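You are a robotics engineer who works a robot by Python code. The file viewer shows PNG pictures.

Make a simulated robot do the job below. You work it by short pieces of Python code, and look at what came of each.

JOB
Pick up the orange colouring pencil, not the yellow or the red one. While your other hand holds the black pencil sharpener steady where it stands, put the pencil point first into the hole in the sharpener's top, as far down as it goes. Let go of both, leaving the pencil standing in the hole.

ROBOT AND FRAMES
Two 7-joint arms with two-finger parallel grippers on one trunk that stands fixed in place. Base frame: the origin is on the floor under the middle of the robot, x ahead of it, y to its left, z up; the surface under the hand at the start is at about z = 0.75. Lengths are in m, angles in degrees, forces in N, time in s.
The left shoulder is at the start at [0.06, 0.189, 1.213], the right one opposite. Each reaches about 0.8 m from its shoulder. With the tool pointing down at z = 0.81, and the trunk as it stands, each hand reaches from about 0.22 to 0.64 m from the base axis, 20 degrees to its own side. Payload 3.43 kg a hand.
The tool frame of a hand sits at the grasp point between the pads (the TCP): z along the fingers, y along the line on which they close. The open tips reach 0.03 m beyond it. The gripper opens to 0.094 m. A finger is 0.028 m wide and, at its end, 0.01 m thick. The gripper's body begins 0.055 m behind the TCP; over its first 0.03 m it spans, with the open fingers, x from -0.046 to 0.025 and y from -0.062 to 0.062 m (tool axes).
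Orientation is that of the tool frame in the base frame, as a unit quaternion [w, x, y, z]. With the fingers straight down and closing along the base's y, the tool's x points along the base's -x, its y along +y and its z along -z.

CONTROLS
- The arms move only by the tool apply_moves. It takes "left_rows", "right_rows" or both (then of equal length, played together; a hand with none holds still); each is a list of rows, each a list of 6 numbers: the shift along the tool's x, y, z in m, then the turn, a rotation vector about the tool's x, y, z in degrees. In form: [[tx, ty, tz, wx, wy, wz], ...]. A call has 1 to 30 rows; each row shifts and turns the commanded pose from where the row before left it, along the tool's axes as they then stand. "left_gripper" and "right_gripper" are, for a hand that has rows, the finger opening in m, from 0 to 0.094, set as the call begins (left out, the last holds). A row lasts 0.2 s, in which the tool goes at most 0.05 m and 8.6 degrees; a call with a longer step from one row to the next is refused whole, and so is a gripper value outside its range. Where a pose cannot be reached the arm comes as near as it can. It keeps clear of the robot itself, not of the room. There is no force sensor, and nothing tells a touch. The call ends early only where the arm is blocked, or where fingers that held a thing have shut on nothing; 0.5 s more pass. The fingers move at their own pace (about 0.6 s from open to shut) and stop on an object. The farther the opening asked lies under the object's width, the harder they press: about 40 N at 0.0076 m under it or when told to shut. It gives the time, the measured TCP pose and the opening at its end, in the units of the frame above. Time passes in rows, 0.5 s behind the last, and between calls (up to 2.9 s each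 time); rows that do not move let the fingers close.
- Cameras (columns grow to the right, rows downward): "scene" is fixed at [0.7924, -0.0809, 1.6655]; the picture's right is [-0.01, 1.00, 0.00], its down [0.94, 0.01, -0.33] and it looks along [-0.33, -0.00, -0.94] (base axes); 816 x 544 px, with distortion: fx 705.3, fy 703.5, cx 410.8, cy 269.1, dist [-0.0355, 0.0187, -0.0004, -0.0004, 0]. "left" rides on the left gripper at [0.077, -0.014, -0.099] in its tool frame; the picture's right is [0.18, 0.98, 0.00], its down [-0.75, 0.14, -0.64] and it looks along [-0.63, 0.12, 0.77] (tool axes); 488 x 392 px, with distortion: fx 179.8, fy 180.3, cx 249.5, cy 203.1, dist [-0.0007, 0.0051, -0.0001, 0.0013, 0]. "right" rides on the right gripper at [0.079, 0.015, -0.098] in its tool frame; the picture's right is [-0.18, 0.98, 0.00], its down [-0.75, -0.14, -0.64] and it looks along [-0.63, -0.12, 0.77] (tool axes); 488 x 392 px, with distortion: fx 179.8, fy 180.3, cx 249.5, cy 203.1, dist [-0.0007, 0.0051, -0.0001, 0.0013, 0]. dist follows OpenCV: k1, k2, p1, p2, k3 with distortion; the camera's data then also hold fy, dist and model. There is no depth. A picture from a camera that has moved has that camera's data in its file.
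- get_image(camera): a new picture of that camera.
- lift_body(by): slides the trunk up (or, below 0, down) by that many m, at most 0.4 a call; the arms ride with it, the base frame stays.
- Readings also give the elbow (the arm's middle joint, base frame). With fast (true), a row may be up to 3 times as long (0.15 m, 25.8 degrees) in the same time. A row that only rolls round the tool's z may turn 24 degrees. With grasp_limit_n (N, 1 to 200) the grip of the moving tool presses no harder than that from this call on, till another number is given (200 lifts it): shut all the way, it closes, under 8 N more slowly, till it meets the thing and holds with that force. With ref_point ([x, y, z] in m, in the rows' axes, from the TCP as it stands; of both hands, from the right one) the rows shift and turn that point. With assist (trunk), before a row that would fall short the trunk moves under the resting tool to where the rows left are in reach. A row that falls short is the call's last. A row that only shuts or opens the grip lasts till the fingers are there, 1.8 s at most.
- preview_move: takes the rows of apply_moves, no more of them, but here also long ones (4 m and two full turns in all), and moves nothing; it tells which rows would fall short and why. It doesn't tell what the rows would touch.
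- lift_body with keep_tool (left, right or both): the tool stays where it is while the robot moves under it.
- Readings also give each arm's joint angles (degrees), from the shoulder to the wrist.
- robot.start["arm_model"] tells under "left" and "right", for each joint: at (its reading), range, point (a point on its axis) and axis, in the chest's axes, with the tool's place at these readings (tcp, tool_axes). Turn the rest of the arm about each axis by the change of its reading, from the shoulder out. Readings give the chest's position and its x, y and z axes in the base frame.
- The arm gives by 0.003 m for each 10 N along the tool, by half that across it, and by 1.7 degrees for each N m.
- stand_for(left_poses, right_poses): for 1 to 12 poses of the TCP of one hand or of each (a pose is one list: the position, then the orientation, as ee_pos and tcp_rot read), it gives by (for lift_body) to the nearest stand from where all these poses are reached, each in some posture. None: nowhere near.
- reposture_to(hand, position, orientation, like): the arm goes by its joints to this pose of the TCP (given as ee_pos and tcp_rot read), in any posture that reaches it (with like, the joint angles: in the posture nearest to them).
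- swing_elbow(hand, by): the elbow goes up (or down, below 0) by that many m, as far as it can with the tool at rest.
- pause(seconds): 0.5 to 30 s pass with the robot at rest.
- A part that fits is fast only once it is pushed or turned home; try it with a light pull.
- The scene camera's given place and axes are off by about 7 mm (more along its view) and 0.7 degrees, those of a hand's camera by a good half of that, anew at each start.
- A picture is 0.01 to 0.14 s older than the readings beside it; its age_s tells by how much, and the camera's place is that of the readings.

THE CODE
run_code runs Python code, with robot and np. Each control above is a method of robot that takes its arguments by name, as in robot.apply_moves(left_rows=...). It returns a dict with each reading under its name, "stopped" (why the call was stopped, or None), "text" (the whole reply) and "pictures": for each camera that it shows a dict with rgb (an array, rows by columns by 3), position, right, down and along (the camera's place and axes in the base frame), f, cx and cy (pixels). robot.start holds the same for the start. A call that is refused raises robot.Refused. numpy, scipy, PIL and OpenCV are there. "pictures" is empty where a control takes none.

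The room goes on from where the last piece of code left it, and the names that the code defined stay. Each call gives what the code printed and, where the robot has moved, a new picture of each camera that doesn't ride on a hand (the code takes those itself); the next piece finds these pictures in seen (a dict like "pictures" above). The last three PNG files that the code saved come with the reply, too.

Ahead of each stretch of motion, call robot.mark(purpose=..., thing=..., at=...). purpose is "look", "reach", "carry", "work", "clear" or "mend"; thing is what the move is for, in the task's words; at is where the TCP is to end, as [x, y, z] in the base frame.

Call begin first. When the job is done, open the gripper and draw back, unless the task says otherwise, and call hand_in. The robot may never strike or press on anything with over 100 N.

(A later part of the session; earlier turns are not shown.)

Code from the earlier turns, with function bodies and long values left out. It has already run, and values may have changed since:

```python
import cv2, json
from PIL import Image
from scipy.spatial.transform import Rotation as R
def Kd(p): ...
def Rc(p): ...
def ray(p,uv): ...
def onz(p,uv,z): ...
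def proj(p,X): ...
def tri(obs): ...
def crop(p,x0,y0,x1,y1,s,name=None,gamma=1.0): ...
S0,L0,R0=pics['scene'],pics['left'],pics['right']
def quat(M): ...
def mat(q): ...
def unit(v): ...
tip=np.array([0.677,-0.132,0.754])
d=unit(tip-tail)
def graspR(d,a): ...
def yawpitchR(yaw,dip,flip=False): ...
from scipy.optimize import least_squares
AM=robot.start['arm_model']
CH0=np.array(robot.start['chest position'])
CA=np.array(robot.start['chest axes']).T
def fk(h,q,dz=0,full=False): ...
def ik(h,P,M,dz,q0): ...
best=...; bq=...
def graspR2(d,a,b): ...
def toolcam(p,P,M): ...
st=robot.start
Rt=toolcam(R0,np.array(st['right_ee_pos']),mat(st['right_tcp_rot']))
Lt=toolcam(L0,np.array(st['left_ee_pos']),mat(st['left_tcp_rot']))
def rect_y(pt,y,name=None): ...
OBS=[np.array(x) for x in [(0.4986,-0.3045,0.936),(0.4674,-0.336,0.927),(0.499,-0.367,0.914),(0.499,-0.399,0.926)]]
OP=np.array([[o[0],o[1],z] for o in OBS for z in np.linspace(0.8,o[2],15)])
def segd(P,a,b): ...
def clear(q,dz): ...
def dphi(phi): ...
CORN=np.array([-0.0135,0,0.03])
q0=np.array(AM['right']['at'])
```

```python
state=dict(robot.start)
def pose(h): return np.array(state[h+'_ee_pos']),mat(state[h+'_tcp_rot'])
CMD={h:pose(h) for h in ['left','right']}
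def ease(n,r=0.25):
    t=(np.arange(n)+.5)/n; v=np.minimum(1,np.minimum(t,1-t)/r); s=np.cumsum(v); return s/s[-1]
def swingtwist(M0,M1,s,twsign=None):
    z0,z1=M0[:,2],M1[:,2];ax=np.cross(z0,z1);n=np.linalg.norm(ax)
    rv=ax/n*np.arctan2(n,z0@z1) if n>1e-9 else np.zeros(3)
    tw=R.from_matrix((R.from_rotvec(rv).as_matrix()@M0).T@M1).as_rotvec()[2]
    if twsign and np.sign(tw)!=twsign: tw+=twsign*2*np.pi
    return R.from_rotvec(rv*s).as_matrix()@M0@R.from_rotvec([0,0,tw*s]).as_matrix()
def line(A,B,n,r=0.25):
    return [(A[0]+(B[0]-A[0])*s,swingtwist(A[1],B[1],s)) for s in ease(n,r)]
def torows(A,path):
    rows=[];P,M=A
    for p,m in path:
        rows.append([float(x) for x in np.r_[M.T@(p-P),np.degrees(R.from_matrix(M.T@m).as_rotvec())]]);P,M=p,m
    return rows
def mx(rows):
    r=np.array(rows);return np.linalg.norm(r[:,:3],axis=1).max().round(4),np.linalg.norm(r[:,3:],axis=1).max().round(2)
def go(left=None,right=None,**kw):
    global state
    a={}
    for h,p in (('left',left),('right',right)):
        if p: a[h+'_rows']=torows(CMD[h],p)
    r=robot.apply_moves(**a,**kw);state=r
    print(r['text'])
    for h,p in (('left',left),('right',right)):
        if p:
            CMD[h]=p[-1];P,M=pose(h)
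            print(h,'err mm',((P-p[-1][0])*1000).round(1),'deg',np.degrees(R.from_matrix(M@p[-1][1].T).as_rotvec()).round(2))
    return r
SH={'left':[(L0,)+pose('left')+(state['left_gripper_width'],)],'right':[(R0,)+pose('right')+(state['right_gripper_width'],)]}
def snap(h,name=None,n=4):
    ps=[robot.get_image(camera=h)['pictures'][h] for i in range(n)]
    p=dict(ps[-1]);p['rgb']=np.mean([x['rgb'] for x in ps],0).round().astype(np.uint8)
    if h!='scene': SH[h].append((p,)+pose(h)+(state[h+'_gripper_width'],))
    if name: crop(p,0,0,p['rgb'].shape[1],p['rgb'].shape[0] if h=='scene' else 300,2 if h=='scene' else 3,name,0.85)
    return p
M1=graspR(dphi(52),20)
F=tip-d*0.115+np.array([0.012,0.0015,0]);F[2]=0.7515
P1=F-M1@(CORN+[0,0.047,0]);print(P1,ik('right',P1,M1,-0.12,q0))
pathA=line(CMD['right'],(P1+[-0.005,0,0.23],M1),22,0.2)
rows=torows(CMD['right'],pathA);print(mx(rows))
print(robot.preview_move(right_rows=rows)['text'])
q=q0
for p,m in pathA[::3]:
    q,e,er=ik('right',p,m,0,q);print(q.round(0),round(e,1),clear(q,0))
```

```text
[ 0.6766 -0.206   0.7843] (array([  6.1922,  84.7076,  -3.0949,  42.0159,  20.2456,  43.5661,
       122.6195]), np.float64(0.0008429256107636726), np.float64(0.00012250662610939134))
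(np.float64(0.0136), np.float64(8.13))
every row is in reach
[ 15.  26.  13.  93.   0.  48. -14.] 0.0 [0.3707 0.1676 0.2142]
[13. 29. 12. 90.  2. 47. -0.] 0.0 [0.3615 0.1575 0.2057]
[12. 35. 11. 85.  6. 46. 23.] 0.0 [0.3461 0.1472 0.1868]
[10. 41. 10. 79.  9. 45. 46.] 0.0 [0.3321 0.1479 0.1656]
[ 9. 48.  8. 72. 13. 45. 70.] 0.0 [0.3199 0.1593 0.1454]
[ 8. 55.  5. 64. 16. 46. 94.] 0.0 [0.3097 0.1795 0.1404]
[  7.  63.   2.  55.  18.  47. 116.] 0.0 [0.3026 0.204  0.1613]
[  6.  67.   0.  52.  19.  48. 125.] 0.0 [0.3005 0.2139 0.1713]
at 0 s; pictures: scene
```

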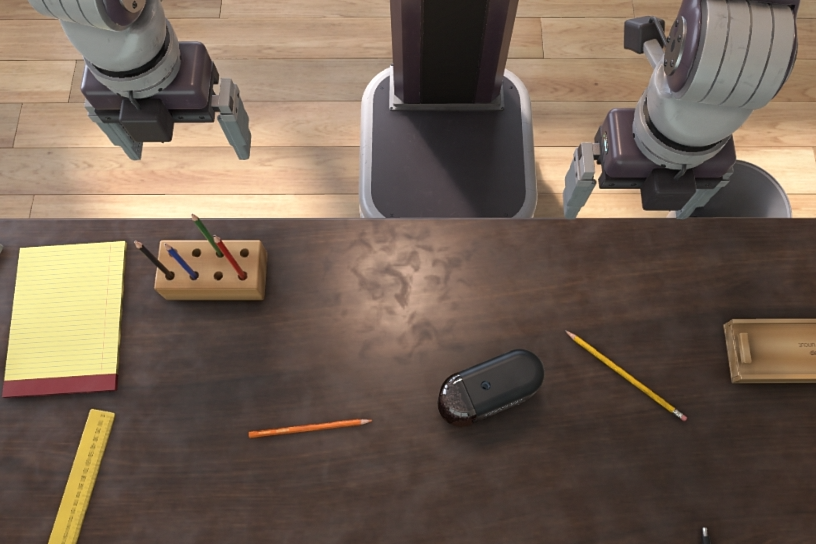

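```python
SH={'left':[],'right':[]}
S0=snap('scene');L0=snap('left');R0=snap('right')
robot.mark(purpose='reach',thing='orange colouring pencil',at=[float(x) for x in P1])
go(right=pathA)
R1=snap('right','r1.png');S1=snap('scene')
before={h:pose(h) for h in CMD}
state=robot.lift_body(by=-0.12);print(state['text'])
for h in CMD: CMD[h]=(CMD[h][0]+[0,0,-0.12],CMD[h][1]); print(h,pose(h)[0]-CMD[h][0])
R2=snap('right','r2.png');L1=snap('left','l.png');S2=snap('scene')
```

```text
time_s: 5.5
left_ee_pos: [0.5267, 0.1224, 1.0968]
left_tcp_rot: [0.0, 0.0, 1.0, 0.001]
left_gripper_width: 0.0941
left_joint angles: [-8.2, 37.4, 4.7, 83.8, 0.0, 54.1, 8.2]
left_elbow: [0.2884, 0.1564, 1.4355]
right_ee_pos: [0.6697, -0.205, 1.0145]
right_tcp_rot: [-0.058, 0.93, 0.324, 0.164]
right_gripper_width: 0.0938
right_joint angles: [6.1, 64.4, 2.3, 52.7, 18.9, 47.4, 124.4]
right_elbow: [0.3613, -0.2208, 1.3133]
right joints allow a turn about the tool's z of: [40.0, -300.0]
trunk travel left (down, up): [-0.785, 0.205]
chest position: [0.0037, 0.0006, 1.2132]
chest axes: [[1.0, 0.0, -0.0025], [0.0, 1.0, 0.0003], [0.0025, -0.0003, 1.0]]
right err mm [-1.9  1.   0.2] deg [0.09 0.03 0.43]
time_s: 7.5
left_ee_pos: [0.5256, 0.1221, 0.9766]
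left_tcp_rot: [0.001, 0.0, 1.0, 0.001]
left_gripper_width: 0.0941
left_joint angles: [-8.2, 36.9, 5.7, 83.2, -0.1, 54.1, 8.3]
left_elbow: [0.2859, 0.1564, 1.3136]
right_ee_pos: [0.6703, -0.2049, 0.8955]
right_tcp_rot: [-0.056, 0.931, 0.32, 0.164]
right_gripper_width: 0.0938
right_joint angles: [6.1, 65.1, 0.6, 53.9, 18.8, 47.2, 124.8]
right_elbow: [0.3619, -0.2211, 1.1939]
trunk travel left (down, up): [-0.665, 0.325]
chest position: [0.0028, -0.0002, 1.0928]
chest axes: [[1.0, 0.0, -0.0024], [0.0, 1.0, 0.0003], [0.0024, -0.0003, 1.0]]
left [-0.0016  0.0005  0.0005]
right [-0.0013  0.0011  0.0012]
at 8 s; pictures: scene, r1.png, r2.png, l.png
```

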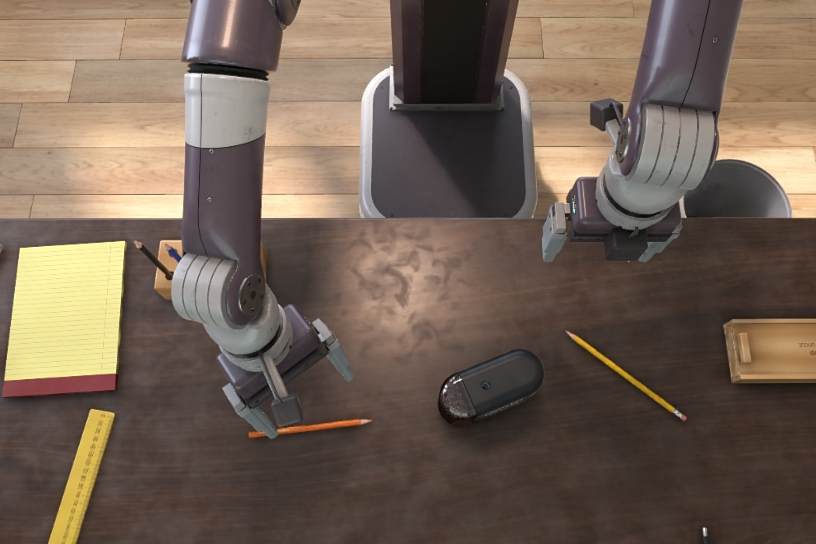

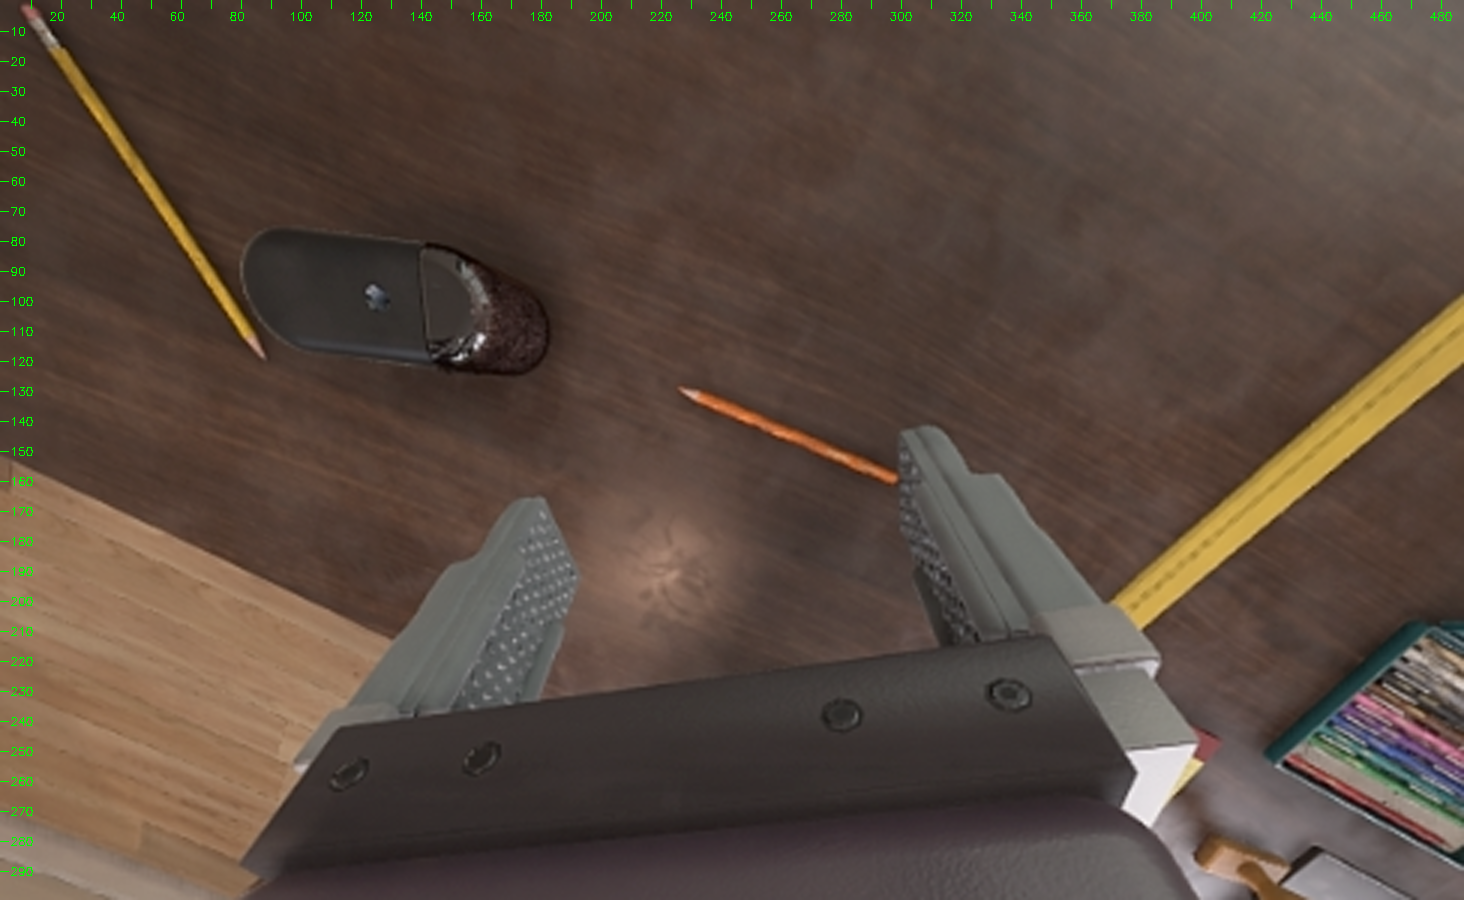

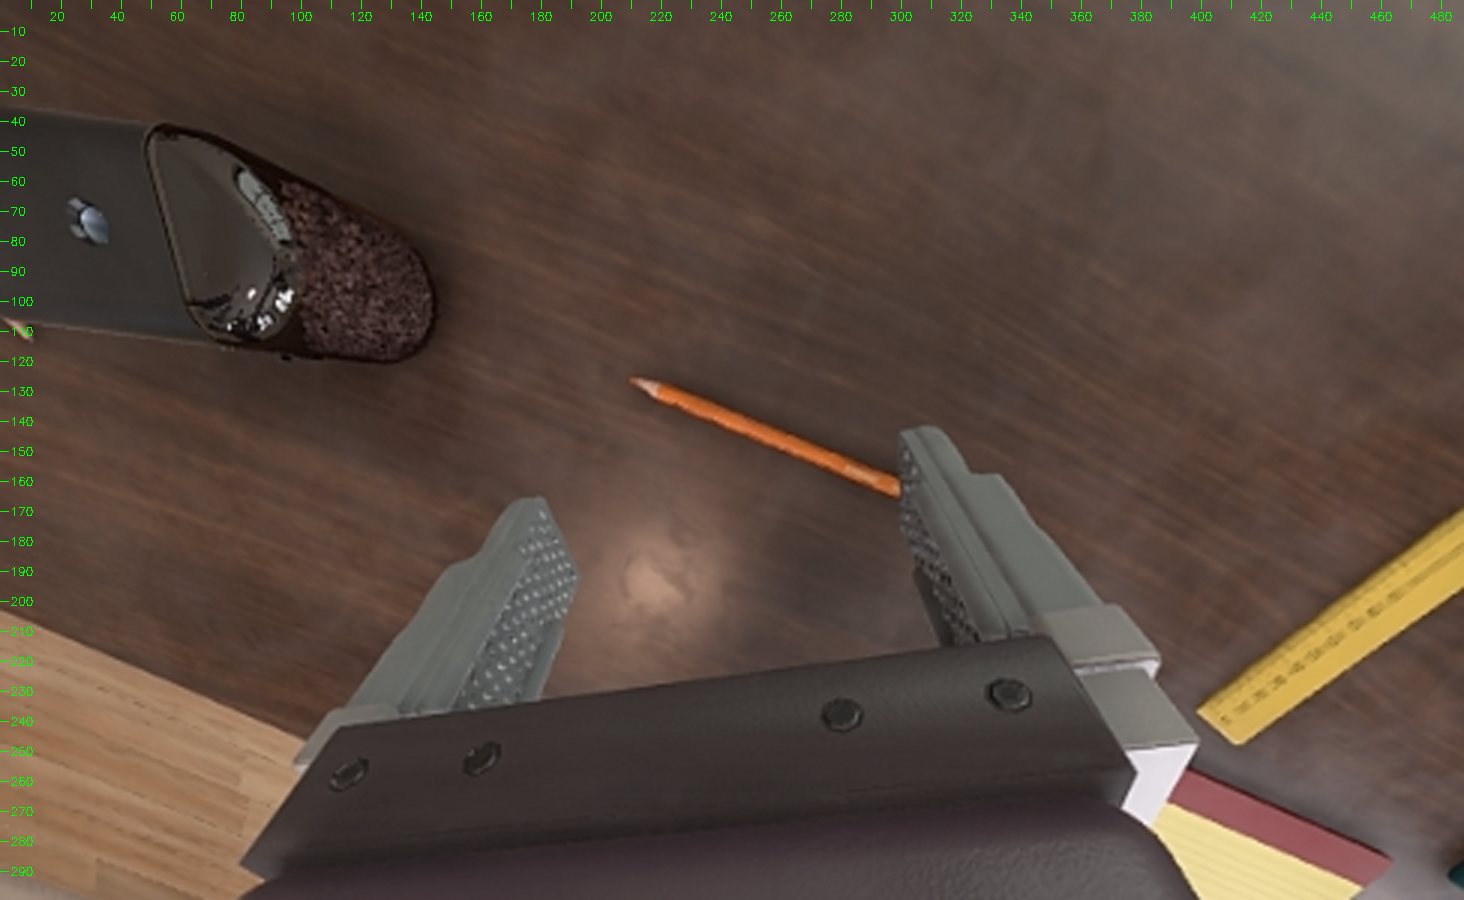

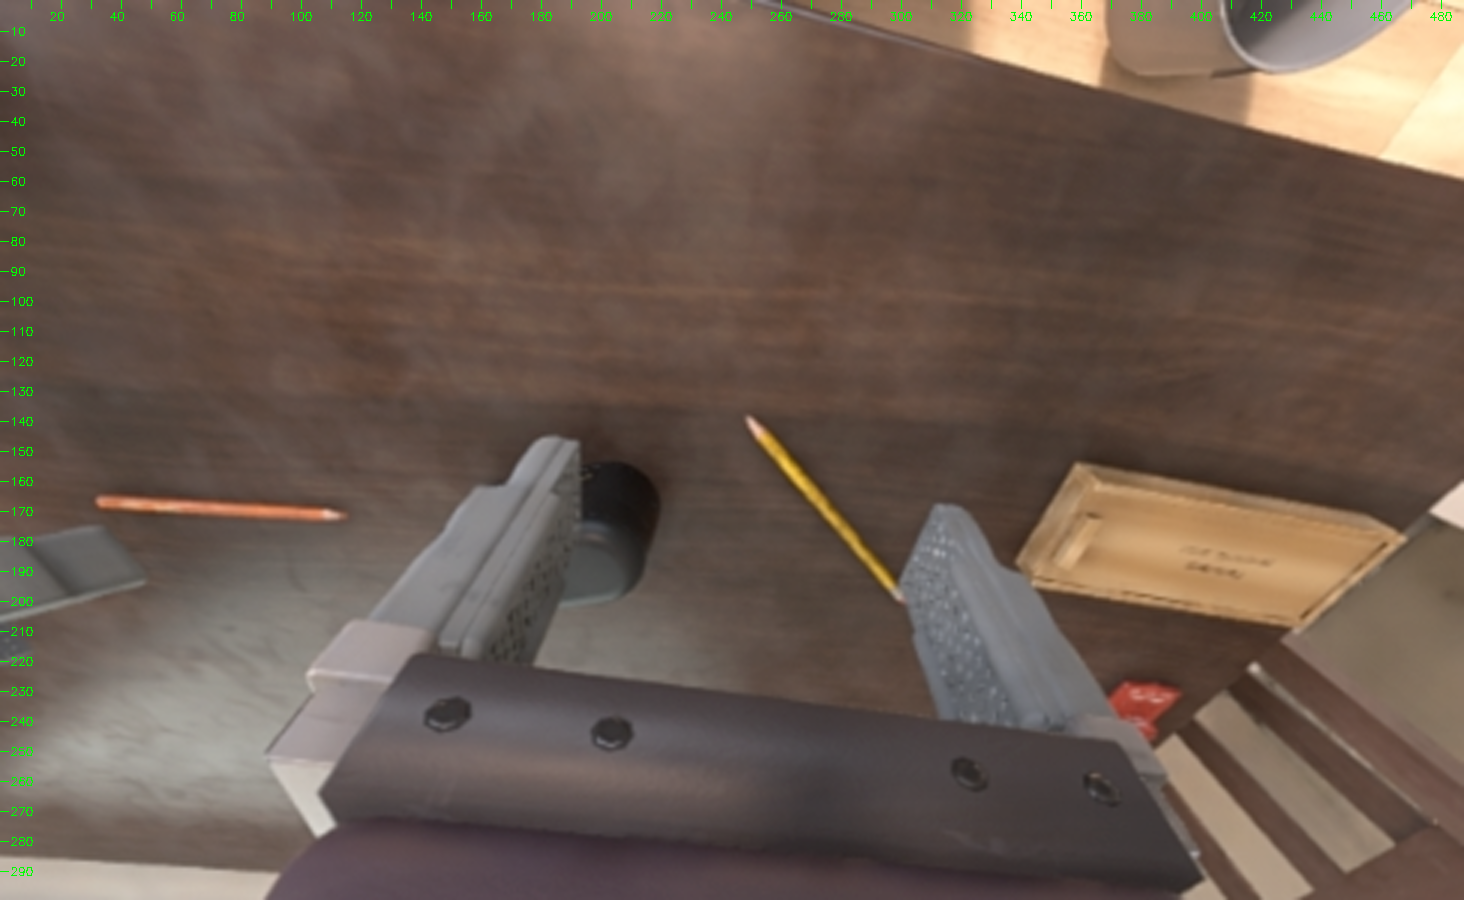

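```python
V={'S0':('scene',S0,np.zeros(3),np.eye(3))}
for i,s in enumerate(SH['right']): V['R%d'%i]=('right',s[0],s[1],s[2])
for i,s in enumerate(SH['left']): V['L%d'%i]=('left',s[0],s[1],s[2])
for k,v in V.items():
    t=toolcam(v[1],v[2],v[3]);print(k,t['position'],t['along'],t['right'])
OB=[('tip','S0',371.6,420),('tip','L0',141.7,148),('tip','L1',115.3,171.5),('tip','R1',225.6,128.8),('tip','R2',209.3,126),
('tail','S0',248.2,434.4),('tail','L0',76.3,143.5),('tail','L1',32,166.8),('tail','R0',263.5,186.5),
('ytip','S0',565.5,330.5),('ytip','L0',248.3,118.5),('ytip','L1',248.3,138),('ytip','R0',437,107),('ytip','R1',88.5,120),('ytip','R2',12.5,114),
('hole','S0',485.3,385),('hole','R0',390,169.7),('hole','R1',125,98.7),('hole','R2',29,73.5),
('ru1','S0',114.5,412),('ru1','R0',204.5,187.5),('ru1','R2',398.3,236.7),
('ru2','S0',90.5,409),('ru2','R0',193.5,188),('ru2','R2',412,248),
('pad','S0',115,389.5),('pad','R0',198.5,181),('pad','R2',463.5,286.5),('pad','R1',406.5,247)]
FO=[('R2',(0.0135,1),299.3,143.7),('R0',(-0.0135,1),300,176),('R2',(0.0135,-1),180.7,165.5),('R2',(-0.0135,-1),192.7,191.5),
('L1',(0.0135,-1),192.7,146.7),('L1',(-0.0135,-1),193,178),('L0',(0.0135,1),311.5,168),('L0',(-0.0135,1),299.3,194)]
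def montage(items,name,h=8,s=12,cols=7):
    ts=[]
    for lab,k,u,v in items:
        im=V[k][1]['rgb'];N=2*h*s
        A=np.array([[1/s,0,u-h],[0,1/s,v-h]])
        t=cv2.warpAffine(im,A,(N,N),flags=cv2.INTER_CUBIC|cv2.WARP_INVERSE_MAP)
        t=(255*(t/255.)**0.7).astype(np.uint8)
        c=N//2
        for a,b in [((c-24,c),(c-6,c)),((c+6,c),(c+24,c)),((c,c-24),(c,c-6)),((c,c+6),(c,c+24))]: cv2.line(t,a,b,(0,255,0),1)
        cv2.putText(t,f'{lab} {k} {u:.1f},{v:.1f}',(2,12),0,0.42,(255,255,255),1);t[:,0]=0;t[0]=0;ts.append(t)
    while len(ts)%cols: ts.append(ts[0]*0)
    Image.fromarray(np.vstack([np.hstack(ts[i:i+cols]) for i in range(0,len(ts),cols)])).save(name)
montage(OB+[('f',k,u,v) for k,_,u,v in FO],'m.png')
```

```text
S0 [ 0.7924 -0.0809  1.6655] [-0.3317 -0.0024 -0.9434] [-0.0071  1.      0.    ]
R0 [ 0.0788  0.0146 -0.0976] [-0.6322 -0.118   0.7658] [-0.1854  0.9827 -0.0016]
R1 [ 0.0787  0.0147 -0.1   ] [-0.6321 -0.1165  0.766 ] [-0.185   0.9828 -0.0032]
R2 [ 0.078   0.0152 -0.0983] [-0.6307 -0.1188  0.767 ] [-0.1844  0.9829  0.0007]
L0 [ 0.0791 -0.0146 -0.0997] [-0.6311  0.1183  0.7666] [ 0.1837  0.983  -0.0005]
L1 [ 0.0768 -0.0151 -0.0996] [-0.6298  0.1176  0.7678] [0.185  0.9828 0.0012]
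at 8 s; pictures: m.png
```

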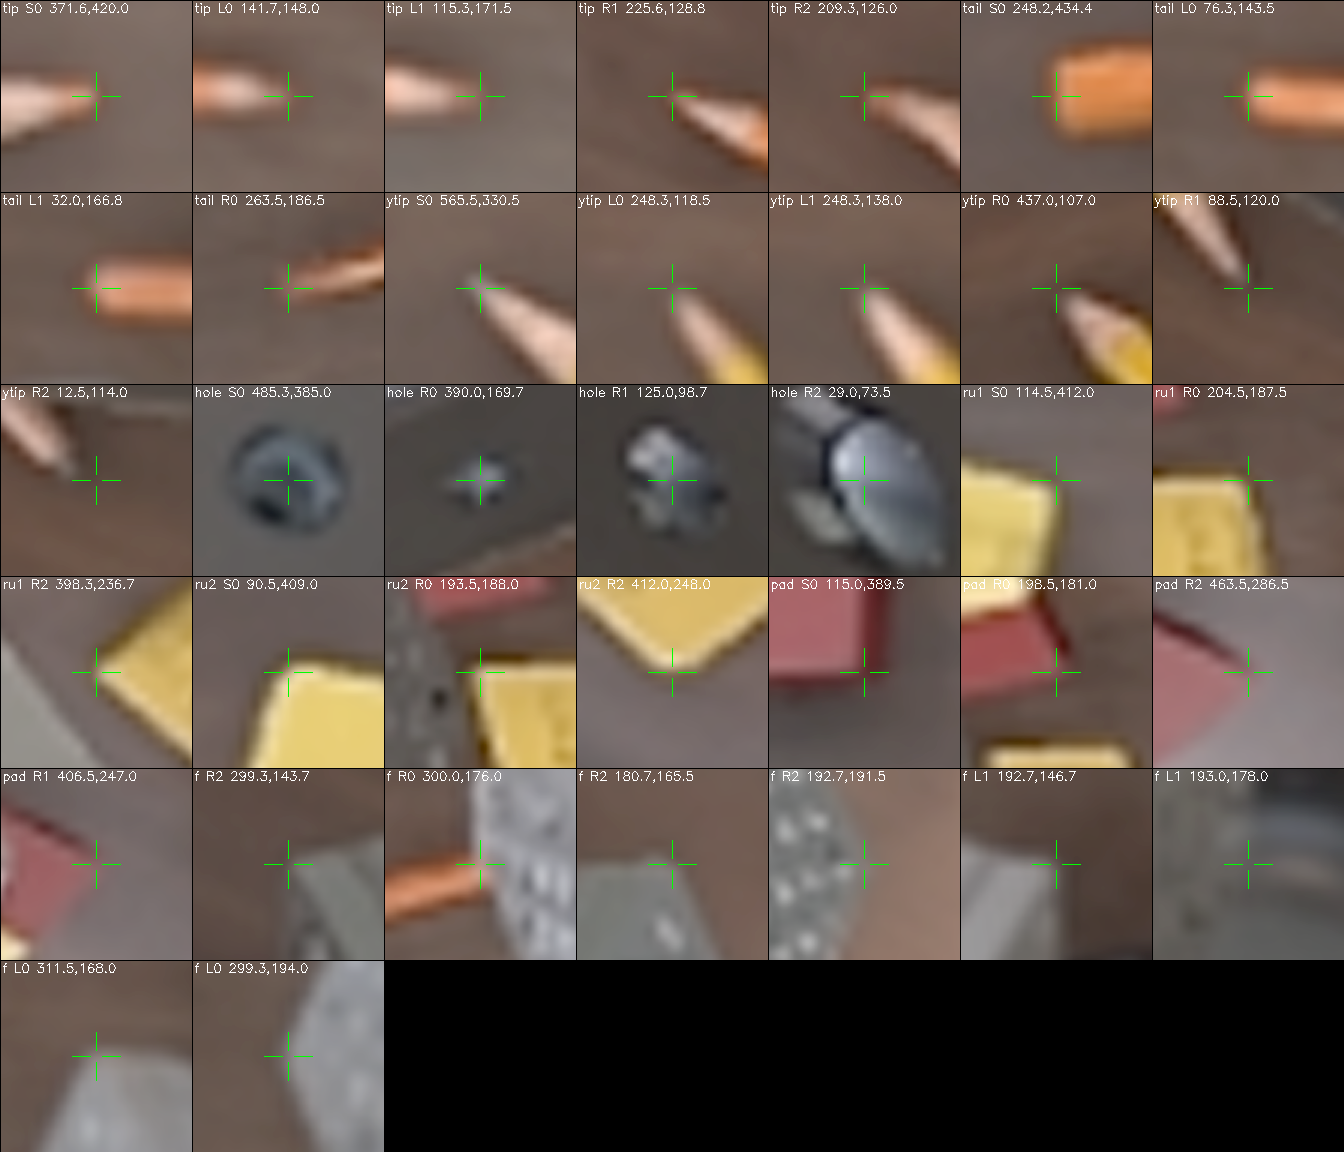

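```python
r=robot.get_image(camera='right');print(r['text']);print(r.keys())
print(r['pictures']['right']['position'])
for k in V: print(k,V[k][1]['position'],V[k][2])
```

```text
taken
dict_keys(['stopped', 'text', 'taken', 'pictures'])
[ 0.7109 -0.1924  1.0145]
S0 [ 0.7924 -0.0809  1.6655] [0. 0. 0.]
R0 [ 0.3873 -0.2794  1.1986] [ 0.4659 -0.294   1.1008]
R1 [ 0.7101 -0.192   1.1354] [ 0.6697 -0.205   1.0145]
R2 [ 0.7109 -0.1924  1.0145] [ 0.6703 -0.2049  0.8955]
L0 [0.4481 0.107  1.1958] [0.5272 0.1216 1.0961]
L1 [0.4486 0.1068 1.076 ] [0.5256 0.1221 0.9766]
at 8 s; pictures: none, as the robot has not moved
```

```python
NOMP={'right':np.array([0.0787,0.0148,-0.0983]),'left':np.array([0.0773,-0.0143,-0.0993])}
def nomR(h): return R.from_matrix([v[3].T@Rc(v[1]) for v in V.values() if v[0]==h]).mean().as_matrix()
def mkcam(p,pos,Rm):
    q=dict(p);q['position']=pos;q['right'],q['down'],q['along']=Rm.T;return q
def fproj(p,pos,Rm,X):
    c=(np.atleast_2d(X)-pos)@Rm;x=c[:,0]/c[:,2];y=c[:,1]/c[:,2];r2=x*x+y*y;k1,k2,p1,p2,k3=p['dist']
    s=1+k1*r2+k2*r2*r2
    return np.stack([p['f']*(x*s+2*p1*x*y+p2*(r2+2*x*x))+p['cx'],p['fy']*(y*s+p1*(r2+2*y*y)+2*p2*x*y)+p['cy']],1)
CN=['scene','left','right']
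def BA(OB,FO,TM=[],verbose=True):
    names=sorted(set(o[0] for o in OB));vk=[k for k in V]
    NR={h:nomR(h) for h in CN[1:]};RC={k:Rc(V[k][1]) for k in vk}
    X0=np.array([tri([(V[k][1],(u,v)) for m,k,u,v in OB if m==n])[0] for n in names])
    def unpack(x):
        mt=x[:18].reshape(3,6);pv=x[18:18+6*len(vk)].reshape(-1,6);zt=x[18+6*len(vk)];X=x[19+6*len(vk):].reshape(-1,3)
        C={};T={}
        for i,k in enumerate(vk):
            h=V[k][0];m=mt[CN.index(h)];e=pv[i]*(h!='scene')
            Rg=R.from_rotvec(e[3:]).as_matrix()@RC[k];pg=V[k][1]['position']+e[:3]
            C[k]=(pg+Rg@m[:3],Rg@R.from_rotvec(m[3:]).as_matrix())
            if h!='scene': Mt=Rg@NR[h].T;T[k]=(pg-Mt@NOMP[h],Mt)
        MT={h:(NOMP[h]+NR[h]@mt[CN.index(h)][:3],NR[h]@R.from_rotvec(mt[CN.index(h)][3:]).as_matrix()) for h in NR}
        return mt,pv,zt,X,C,MT,T
    def f(x):
        mt,pv,zt,X,C,MT,T=unpack(x);r=[]
        for n,k,u,v in OB: r.append((fproj(V[k][1],*C[k],X[names.index(n)])[0]-[u,v])/0.5)
        for k,(fx,sy),u,v in FO: r.append((fproj(V[k][1],*MT[V[k][0]],[fx,sy*0.047,0.03])[0]-[u,v])/1.0)
        for ka,ua,kb,ub in TM:
            K,dd=Kd(V[ka][1]);n=cv2.undistortPoints(ua[:,None].astype(float),K,dd)[:,0]
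            v=np.c_[n,np.ones(len(n))]@C[ka][1].T;Xw=C[ka][0]+v*((zt-C[ka][0][2])/v[:,2:])
            r.append(((fproj(V[kb][1],*C[kb],Xw)-ub)/0.7).ravel())
        r.append((mt/np.array([[.007]*3+[.012]*3,[.004]*3+[.007]*3,[.004]*3+[.007]*3])).ravel())
        r.append((pv/np.array([.0006]*3+[.0012]*3)).ravel());r.append([(zt-.75)/.02])
        for k in T: r.append((T[k][0]-V[k][2])/0.001)
        return np.concatenate(r)
    s=least_squares(f,np.r_[np.zeros(18+6*len(vk)),.75,X0.ravel()],x_scale=0.001,loss='soft_l1',f_scale=1.5)
    mt,pv,zt,X,C,MT,T=unpack(s.x);sd=np.sqrt(np.diag(np.linalg.inv(s.jac.T@s.jac)))
    if verbose:
        print('mounts mm',mt[:,:3]*1000,'deg',np.degrees(mt[:,3:]));print('zt',zt,sd[18+6*len(vk)])
        for i,n in enumerate(names): print(n,X[i],sd[19+6*len(vk):].reshape(-1,3)[i])
        print('res',[(o[0],o[1],(s.fun[2*i:2*i+2]*.5).round(1).tolist()) for i,o in enumerate(OB) if np.abs(s.fun[2*i:2*i+2]).max()>1.2])
        print('fing',s.fun[2*len(OB):2*len(OB)+2*len(FO)].round(1))
        print({k:((T[k][0]-V[k][2])*1000).round(1).tolist() for k in T})
    return dict(X=dict(zip(names,X)),C={k:mkcam(V[k][1],*C[k]) for k in C},MT=MT,T=T,zt=zt,mt=mt,NR=NR)
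B=BA(OB,FO)
B2=BA(OB,[])
```

```text
mounts mm [[ -2.1623  12.0294 -10.0372]
 [ -1.5138   2.1535   1.2428]
 [  6.1762   6.16     3.1097]] deg [[ 0.111   0.1555  0.2561]
 [-0.025   0.0653 -0.0778]
 [ 0.2183  0.1021  0.1874]]
zt 0.75 0.02
hole [0.6577 0.0062 0.8349] [0.0009 0.0012 0.0016]
pad [ 0.67   -0.4566  0.8584] [0.0015 0.002  0.0026]
ru1 [ 0.6792 -0.4686  0.7458] [0.0012 0.0019 0.0027]
ru2 [ 0.6748 -0.5014  0.7454] [0.0013 0.0019 0.0028]
tail [ 0.7072 -0.2904  0.7511] [0.0009 0.0011 0.0028]
tip [ 0.688  -0.1317  0.7505] [0.0007 0.0008 0.0022]
ytip [0.5689 0.1261 0.748 ] [0.0012 0.0012 0.0018]
res [('tip', 'S0', [0.8, -0.3]), ('ru2', 'R2', [0.4, -0.7]), ('pad', 'S0', [-27.1, 0.8]), ('pad', 'R0', [0.2, 28.2]), ('pad', 'R2', [-0.5, 9.2]), ('pad', 'R1', [-20.9, -10.4])]
fing [ 0.3  0.  -0.  -1.  -0.4  0.   0.5  0.8  0.1  0.4  0.2 -0.4 -0.2  0.
 -0.1  0.3]
{'R0': [0.1, -0.2, 0.1], 'R1': [-0.3, -0.2, -0.8], 'R2': [-0.2, -0.4, 0.2], 'L0': [-1.2, -0.0, 0.4], 'L1': [0.1, -0.8, 0.1]}
mounts mm [[-2.5756 10.6301 -9.4414]
 [-0.8532 -0.239  -0.4445]
 [ 4.2731  6.093   4.3523]] deg [[ 0.0488  0.1958  0.1675]
 [-0.1722  0.1926 -0.1985]
 [ 0.2951  0.2969  0.1288]]
zt 0.7499999999999991 0.02
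hole [0.6568 0.0066 0.8339] [0.0018 0.0018 0.0042]
pad [ 0.6697 -0.4565  0.857 ] [0.0019 0.0022 0.0045]
ru1 [ 0.6791 -0.4683  0.7446] [0.0016 0.0019 0.0047]
ru2 [ 0.6748 -0.501   0.7443] [0.0017 0.002  0.0047]
tail [ 0.7069 -0.2899  0.7504] [0.0014 0.0012 0.0045]
tip [ 0.6875 -0.131   0.7499] [0.0014 0.0013 0.0043]
ytip [0.5677 0.1269 0.7459] [0.0021 0.0024 0.0047]
res [('tip', 'S0', [1.0, -0.3]), ('hole', 'R0', [0.7, -0.2]), ('ru2', 'R2', [0.4, -0.6]), ('pad', 'S0', [-27.0, 0.8]), ('pad', 'R0', [0.3, 28.0]), ('pad', 'R2', [-0.5, 9.1]), ('pad', 'R1', [-20.9, -10.3])]
fing []
{'R0': [-0.0, -0.1, 0.0], 'R1': [-0.3, -0.2, -0.8], 'R2': [-0.1, -0.5, 0.2], 'L0': [-1.1, -0.1, 0.4], 'L1': [0.2, -0.8, 0.1]}
at 8 s; pictures: none, as the robot has not moved
```

```python
OB=[('pad2',)+o[1:] if o[0]=='pad' and o[1] in('R1','R2') else o for o in OB]
B=BA(OB,FO)
def handmask(h):
    m=np.ones((392,488),np.uint8)
    if h=='right': poly=[(0,392),(70,285),(95,245),(140,185),(172,158),(186,160),(198,190),(188,226),(305,212),(295,185),(295,138),(316,137),(338,155),(392,210),(405,250),(400,290),(460,392)]
    else: poly=[(20,392),(95,275),(82,245),(100,215),(152,158),(178,140),(198,142),(198,185),(186,218),(305,232),(294,195),(308,162),(324,164),(350,190),(395,245),(412,295),(480,392)]
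    cv2.fillPoly(m,[np.array(poly)],0);return m
GX,GY=np.meshgrid(np.arange(0.44,0.95,0.001),np.arange(-0.5,0.35,0.001),indexing='ij')
def ortho(k,B):
    c=B['C'][k];X=np.stack([GX.ravel(),GY.ravel(),np.full(GX.size,B['zt'])],1)
    uv=fproj(c,c['position'],Rc(c),X).astype(np.float32);uv[((X-c['position'])@c['along'])<0.02]=-10
    u,v=uv[:,0].reshape(GX.shape),uv[:,1].reshape(GX.shape)
    im=cv2.remap(c['rgb'].astype(np.float32),u,v,cv2.INTER_CUBIC)
    m=handmask(V[k][0]) if V[k][0]!='scene' else np.ones((544,816),np.uint8)
    box=np.array([[.645+a,.01+b,z] for a in(-.055,.06) for b in(-.07,.075) for z in(.745,.84)])
    if ((box-c['position'])@c['along']).min()>0.005:
        cv2.fillConvexPoly(m,cv2.convexHull(np.clip(fproj(dict(c,dist=np.zeros(5)),c['position'],Rc(c),box),-9000,9000).astype(np.int32)),0)
    m=cv2.remap(m,u,v,cv2.INTER_NEAREST)
    g=np.log(np.maximum(im[...,0],0)+10);g=cv2.GaussianBlur(g,(0,0),1.3)-cv2.GaussianBlur(g,(0,0),5)
    m[np.abs(g)>0.12]=0
    return g,cv2.erode(m,np.ones((13,13),np.uint8)),im
def matches(ka,kb,B,h=18,sr=5):
    ga,ma,_=ortho(ka,B);gb,mb,_=ortho(kb,B);A=[];Bb=[]
    for i in range(h+sr,GX.shape[0]-h-sr-1,24):
        for j in range(h+sr,GX.shape[1]-h-sr-1,24):
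            if not(ma[i-h:i+h+1,j-h:j+h+1].all() and mb[i-h:i+h+1,j-h:j+h+1].all()):continue
            c=cv2.matchTemplate(gb[i-h-sr:i+h+sr+1,j-h-sr:j+h+sr+1],ga[i-h:i+h+1,j-h:j+h+1],cv2.TM_CCOEFF_NORMED)
            a,b=np.unravel_index(c.argmax(),c.shape)
            if c.max()<0.72 or a in(0,2*sr) or b in(0,2*sr):continue
            da=.5*(c[a-1,b]-c[a+1,b])/(c[a-1,b]-2*c[a,b]+c[a+1,b]);db=.5*(c[a,b-1]-c[a,b+1])/(c[a,b-1]-2*c[a,b]+c[a,b+1])
            X=np.array([GX[i,j],GY[i,j],B['zt']]);A.append(X);Bb.append(X+[(a+da-sr)*.001,(b+db-sr)*.001,0])
    if not A: return None
    A=np.array(A);Bb=np.array(Bb);print(ka,kb,len(A),((Bb-A).mean(0)*1000).round(2),((Bb-A).std(0)*1000).round(2))
    return ka,proj(B['C'][ka],A),kb,proj(B['C'][kb],Bb)
TM=[m for m in [matches(a,b,B) for a,b in [('R1','R2'),('S0','R2'),('S0','R1'),('S0','R0'),('S0','L0'),('S0','L1'),('L0','L1')]] if m]
B=BA(OB,FO,TM)
Image.fromarray(np.vstack([np.hstack([np.clip(128+ortho(k,B)[0]*2500*ortho(k,B)[1],0,255).astype(np.uint8) for k in ks]) for ks in [('S0','R1'),('R2','L1')]])).save('o.png')
```

```text
mounts mm [[ 2.599   5.6696 -5.6928]
 [-1.5554  2.2411  1.2887]
 [ 6.1509  5.8638  2.434 ]] deg [[-0.2973 -0.0736  0.3856]
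 [ 0.0166  0.081  -0.0841]
 [ 0.1002  0.1703  0.1472]]
zt 0.75 0.02
hole [0.6572 0.0069 0.8346] [0.0009 0.0011 0.0015]
pad [ 0.6499 -0.4685  0.7533] [0.0013 0.002  0.0036]
pad2 [ 0.6582 -0.6226  0.749 ] [0.0018 0.0071 0.0053]
ru1 [ 0.6789 -0.4666  0.7484] [0.0012 0.0017 0.0026]
ru2 [ 0.6745 -0.4992  0.748 ] [0.0012 0.0017 0.0025]
tail [ 0.7064 -0.2892  0.7521] [0.0009 0.001  0.0026]
tip [ 0.6877 -0.1315  0.7505] [0.0007 0.0008 0.0022]
ytip [0.5687 0.126  0.7482] [0.0012 0.0012 0.0017]
res [('pad', 'R0', [1.3, -0.3])]
fing [-0.   0.4 -0.4 -0.9 -0.3  0.1  0.5  0.8  0.1  0.4  0.2 -0.3 -0.2  0.
 -0.1  0.3]
{'R0': [-0.0, -0.1, -0.5], 'R1': [-0.1, -0.5, 1.0], 'R2': [-0.3, -0.2, -0.0], 'L0': [-1.1, -0.0, 0.3], 'L1': [0.1, -0.8, 0.1]}
R1 R2 60 [-0.3   1.07  0.  ] [0.52 0.92 0.  ]
S0 R2 53 [-0.36  0.12  0.  ] [0.77 1.14 0.  ]
S0 R1 102 [ 0.25 -1.48  0.  ] [0.61 0.64 0.  ]
S0 R0 90 [-2.08 -0.87  0.  ] [0.76 0.5  0.  ]
S0 L0 153 [-1.57  2.75  0.  ] [0.47 0.88 0.  ]
S0 L1 87 [-2.28  1.17  0.  ] [0.79 1.18 0.  ]
L0 L1 162 [-0.76 -0.7   0.  ] [0.55 0.99 0.  ]
mounts mm [[ 1.0986  5.8709 -8.1557]
 [-1.2811  2.1226  0.459 ]
 [ 6.8102  5.7712  2.4228]] deg [[-0.2721  0.0365  0.3777]
 [-0.0547 -0.0084 -0.0217]
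 [ 0.0945  0.083   0.0727]]
zt 0.746588834844164 0.0010009762833662458
hole [0.6573 0.0075 0.834 ] [0.0006 0.0007 0.0011]
pad [ 0.6501 -0.4688  0.7535] [0.001  0.0016 0.0029]
pad2 [ 0.6592 -0.6162  0.7532] [0.0014 0.0053 0.0038]
ru1 [ 0.6792 -0.4668  0.7487] [0.0009 0.0013 0.0019]
ru2 [ 0.6747 -0.4994  0.7483] [0.0009 0.0013 0.0018]
tail [ 0.7061 -0.2896  0.7526] [0.0008 0.0009 0.0015]
tip [ 0.6878 -0.1318  0.7507] [0.0006 0.0005 0.0014]
ytip [0.5686 0.1265 0.7479] [0.0008 0.0008 0.0012]
res [('tail', 'S0', [-0.2, -0.7]), ('tail', 'L0', [0.6, 0.4]), ('tail', 'R0', [-0.7, 0.2]), ('pad', 'R0', [1.1, -0.3])]
fing [-0.6  0.5 -0.9 -0.7 -0.7  0.1  0.1  0.8  0.3  0.7  0.4 -0.2 -0.6  0.1
 -0.3  0.2]
{'R0': [0.0, 0.2, -0.5], 'R1': [0.1, -0.4, 0.7], 'R2': [-0.2, -0.6, 0.2], 'L0': [-1.3, -0.4, 0.2], 'L1': [-0.0, -0.4, 0.3]}
at 8 s; pictures: o.png
```

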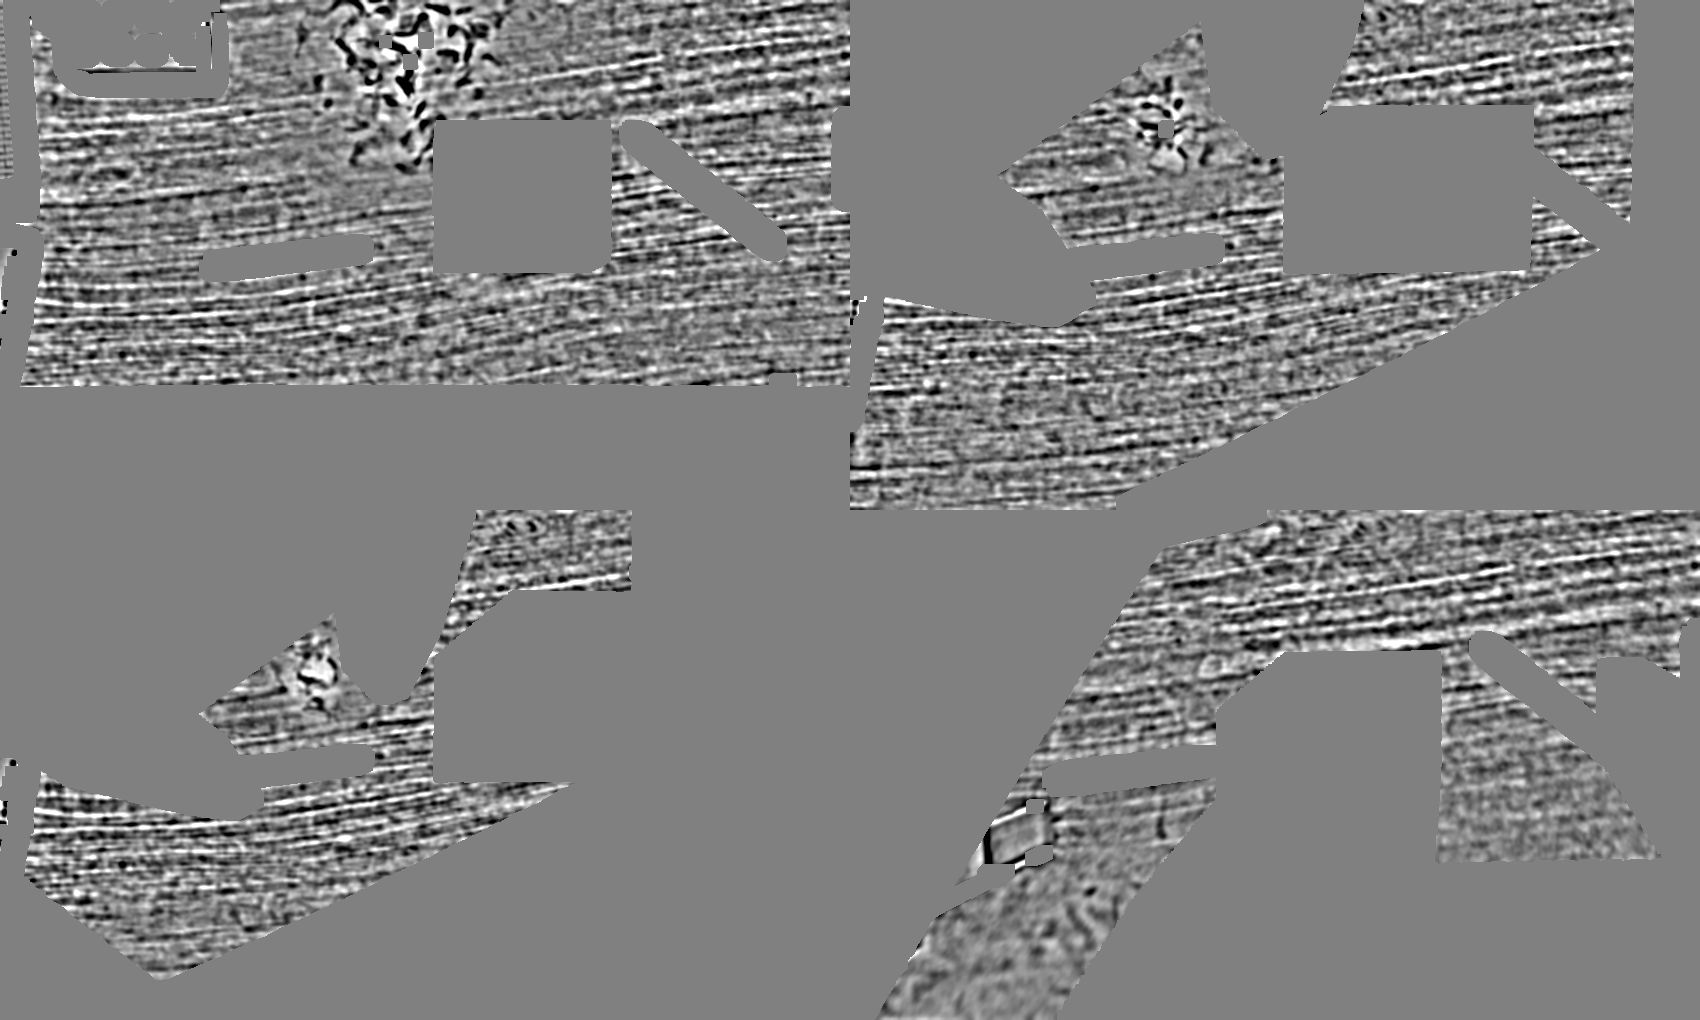

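```python
tip=B['X']['tip'].copy();tail=B['X']['tail'].copy();zt=B['zt'];tip[2]=tail[2]=zt+0.0037;d=unit(tip-tail);nrm=np.array([d[1],-d[0],0])
OBS=[tri([(B['C']['S0'],a),(B['C']['R0'],b)])[0] for a,b in [((216,236),(244.5,151)),((193,214),(220,132)),((167,244),(208,152)),((135,240),(189,158))]];print(OBS)
OP=np.array([[o[0],o[1],z] for o in OBS for z in np.linspace(0.8,o[2],15)])
Q=tip-d*0.014
qn=np.array(state['right_joint angles'])
for phi in [30,33,36,40]:
    M=graspR(dphi(phi),20);G=Q-0.093*dphi(phi);G[2]=zt+0.001
    q,e,er=ik('right',G-M@CORN,M,-0.12,qn);print(phi,G,q.round(0),round(e,1),clear(q,-0.12))
for phi in [44,48,52]:
    M=graspR(dphi(phi),20);F=Q-d*0.106+nrm*0.011;F[2]=zt+0.005
    q,e,er=ik('right',F-M@(CORN+[0,.047,0]),M,-0.12,qn);print(phi,F-M@(CORN+[0,.047,0]),q.round(0),round(e,1),clear(q,-0.12))
M1=graspR(dphi(50),20);P1=F-M1@(CORN+[0,.047,0])
M2=graspR(dphi(36),20);G=Q-0.093*dphi(36);G[2]=zt+0.001;P2=G-M2@CORN
pB=line(CMD['right'],(P1,M1),8,0.35);pC=line((P1,M1),(P2,M2),8,0.3)
print(robot.preview_move(right_rows=torows(CMD['right'],pB+pC))['text'])
```

```text
[array([ 0.5069, -0.3008,  0.9365]), array([ 0.4755, -0.3324,  0.9266]), array([ 0.5073, -0.364 ,  0.913 ]), array([ 0.507 , -0.3958,  0.9247])]
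30 [ 0.6429 -0.2262  0.7476] [10. 81.  2. 43. 25. 50. 94.] 0.0 [0.086  0.109  0.0463]
33 [ 0.6388 -0.2237  0.7476] [10. 78.  4. 47. 26. 46. 96.] 0.0 [0.0862 0.1032 0.0477]
36 [ 0.6348 -0.2209  0.7476] [ 9. 75.  6. 50. 27. 43. 98.] 0.0 [0.0859 0.0981 0.0508]
40 [ 0.6296 -0.2169  0.7476] [  9.  72.   8.  54.  28.  39. 100.] 0.0 [0.0852 0.0925 0.0542]
44 [ 0.6804 -0.2153  0.7844] [  8.  92.  -6.  31.  20.  53. 116.] 0.0 [0.0931 0.1358 0.0906]
48 [ 0.6829 -0.2132  0.7844] [  7.  90.  -5.  33.  20.  50. 120.] 0.0 [0.0969 0.1366 0.098 ]
52 [ 0.6855 -0.2112  0.7844] [  7.  89.  -5.  34.  19.  48. 124.] 0.0 [0.1004 0.1379 0.1045]
every row is in reach
at 8 s; pictures: scene
```

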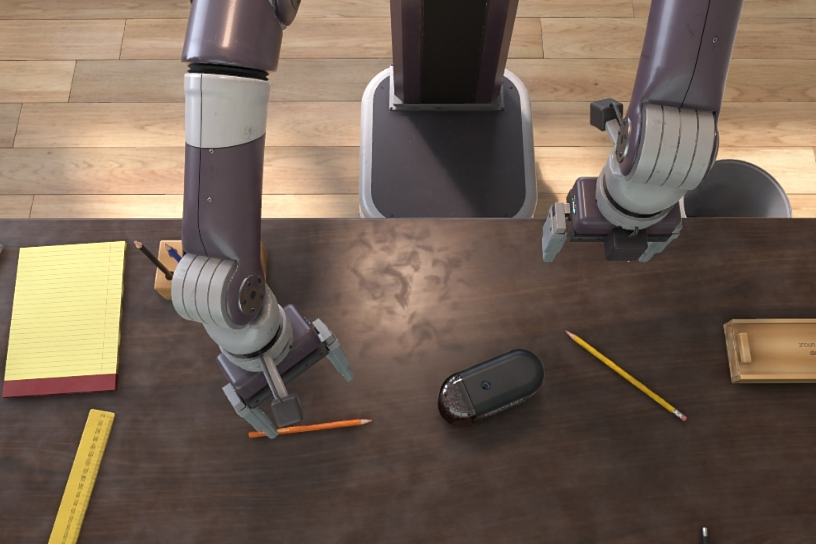

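```python
robot.mark(purpose='reach',thing='orange colouring pencil',at=[float(x) for x in P1])
go(right=pB)
def add(h,name=None):
    p=snap(h,name);k=h[0].upper()+str(len(SH[h])-1);V[k]=(h,p)+pose(h);print('view',k);return k
add('right','r.png');snap('left','l.png');SH['left'].pop()
B=BA(OB,FO,TM,False)
TM+=[m for m in [matches(a,b,B) for a,b in [('R2','R3'),('R1','R3'),('S0','R3')]] if m]
B=BA(OB,FO,TM)
P,M=B['T']['R3'];print([P+M@(CORN+[0,s*.047,0]) for s in(1,-1)],P-P1)
print(proj(B['C']['R3'],[B['X']['tip'],B['X']['tail']]))
```

```text
time_s: 9.5
left_ee_pos: [0.5261, 0.1204, 0.9766]
left_tcp_rot: [0.0, 0.0, 1.0, 0.0]
left_gripper_width: 0.0941
left_joint angles: [-8.3, 36.9, 5.8, 83.2, 0.0, 54.1, 8.3]
left_elbow: [0.2859, 0.1564, 1.3136]
right_ee_pos: [0.684, -0.2102, 0.7847]
right_tcp_rot: [-0.06, 0.925, 0.337, 0.164]
right_gripper_width: 0.0938
right_joint angles: [6.7, 86.3, -2.2, 36.1, 19.9, 47.4, 121.3]
right_elbow: [0.379, -0.2286, 1.0862]
right joints allow a turn about the tool's z of: [50.0, -290.0]
trunk travel left (down, up): [-0.665, 0.325]
chest position: [0.0032, -0.0003, 1.0928]
chest axes: [[1.0, 0.0, -0.0028], [0.0, 1.0, 0.0004], [0.0028, -0.0004, 1.0]]
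right err mm [-0.2  2.   0.3] deg [ 0.1  -0.07  0.04]
view R3
R2 R3 12 [ 0.4  -0.99  0.  ] [0.16 0.37 0.  ]
R1 R3 10 [ 0.33 -0.82  0.  ] [0.18 0.45 0.  ]
S0 R3 12 [ 0.36 -0.94  0.  ] [0.17 0.39 0.  ]
mounts mm [[ 1.1052  5.768  -7.9567]
 [-1.3294  2.1151  0.5241]
 [ 6.7148  5.7347  2.5482]] deg [[-0.2797  0.0292  0.3924]
 [-0.0641 -0.0248 -0.0168]
 [ 0.0825  0.0789  0.0778]]
zt 0.7467994212170702 0.0009320866315835291
hole [0.6573 0.0073 0.8341] [0.0006 0.0007 0.0011]
pad [ 0.65   -0.4688  0.7537] [0.001  0.0015 0.0029]
pad2 [ 0.6591 -0.6162  0.7535] [0.0013 0.0052 0.0038]
ru1 [ 0.6791 -0.4668  0.7489] [0.0009 0.0013 0.0019]
ru2 [ 0.6747 -0.4994  0.7485] [0.0009 0.0012 0.0017]
tail [ 0.7061 -0.2897  0.7529] [0.0008 0.0009 0.0015]
tip [ 0.6878 -0.1319  0.7509] [0.0006 0.0005 0.0014]
ytip [0.5687 0.1263 0.7481] [0.0008 0.0008 0.0012]
res [('tail', 'S0', [-0.2, -0.7]), ('tail', 'L0', [0.7, 0.4]), ('tail', 'R0', [-0.7, 0.2]), ('pad', 'R0', [1.1, -0.3])]
fing [-0.4  0.5 -0.8 -0.7 -0.7  0.1  0.1  0.8  0.3  0.7  0.5 -0.2 -0.4  0.
 -0.2  0.2]
{'R0': [0.0, 0.2, -0.5], 'R1': [0.1, -0.5, 0.9], 'R2': [-0.2, -0.7, 0.4], 'L0': [-1.3, -0.5, 0.2], 'L1': [0.0, -0.5, 0.3], 'R3': [0.2, -0.6, 0.2]}
[array([ 0.7127, -0.2482,  0.7521]), array([ 0.652 , -0.1763,  0.7521])] [-0.0001  0.0014  0.0005]
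[[161.5629 128.0713]
 [334.5565 206.3049]]
at 10 s; pictures: scene, r.png, l.png
```

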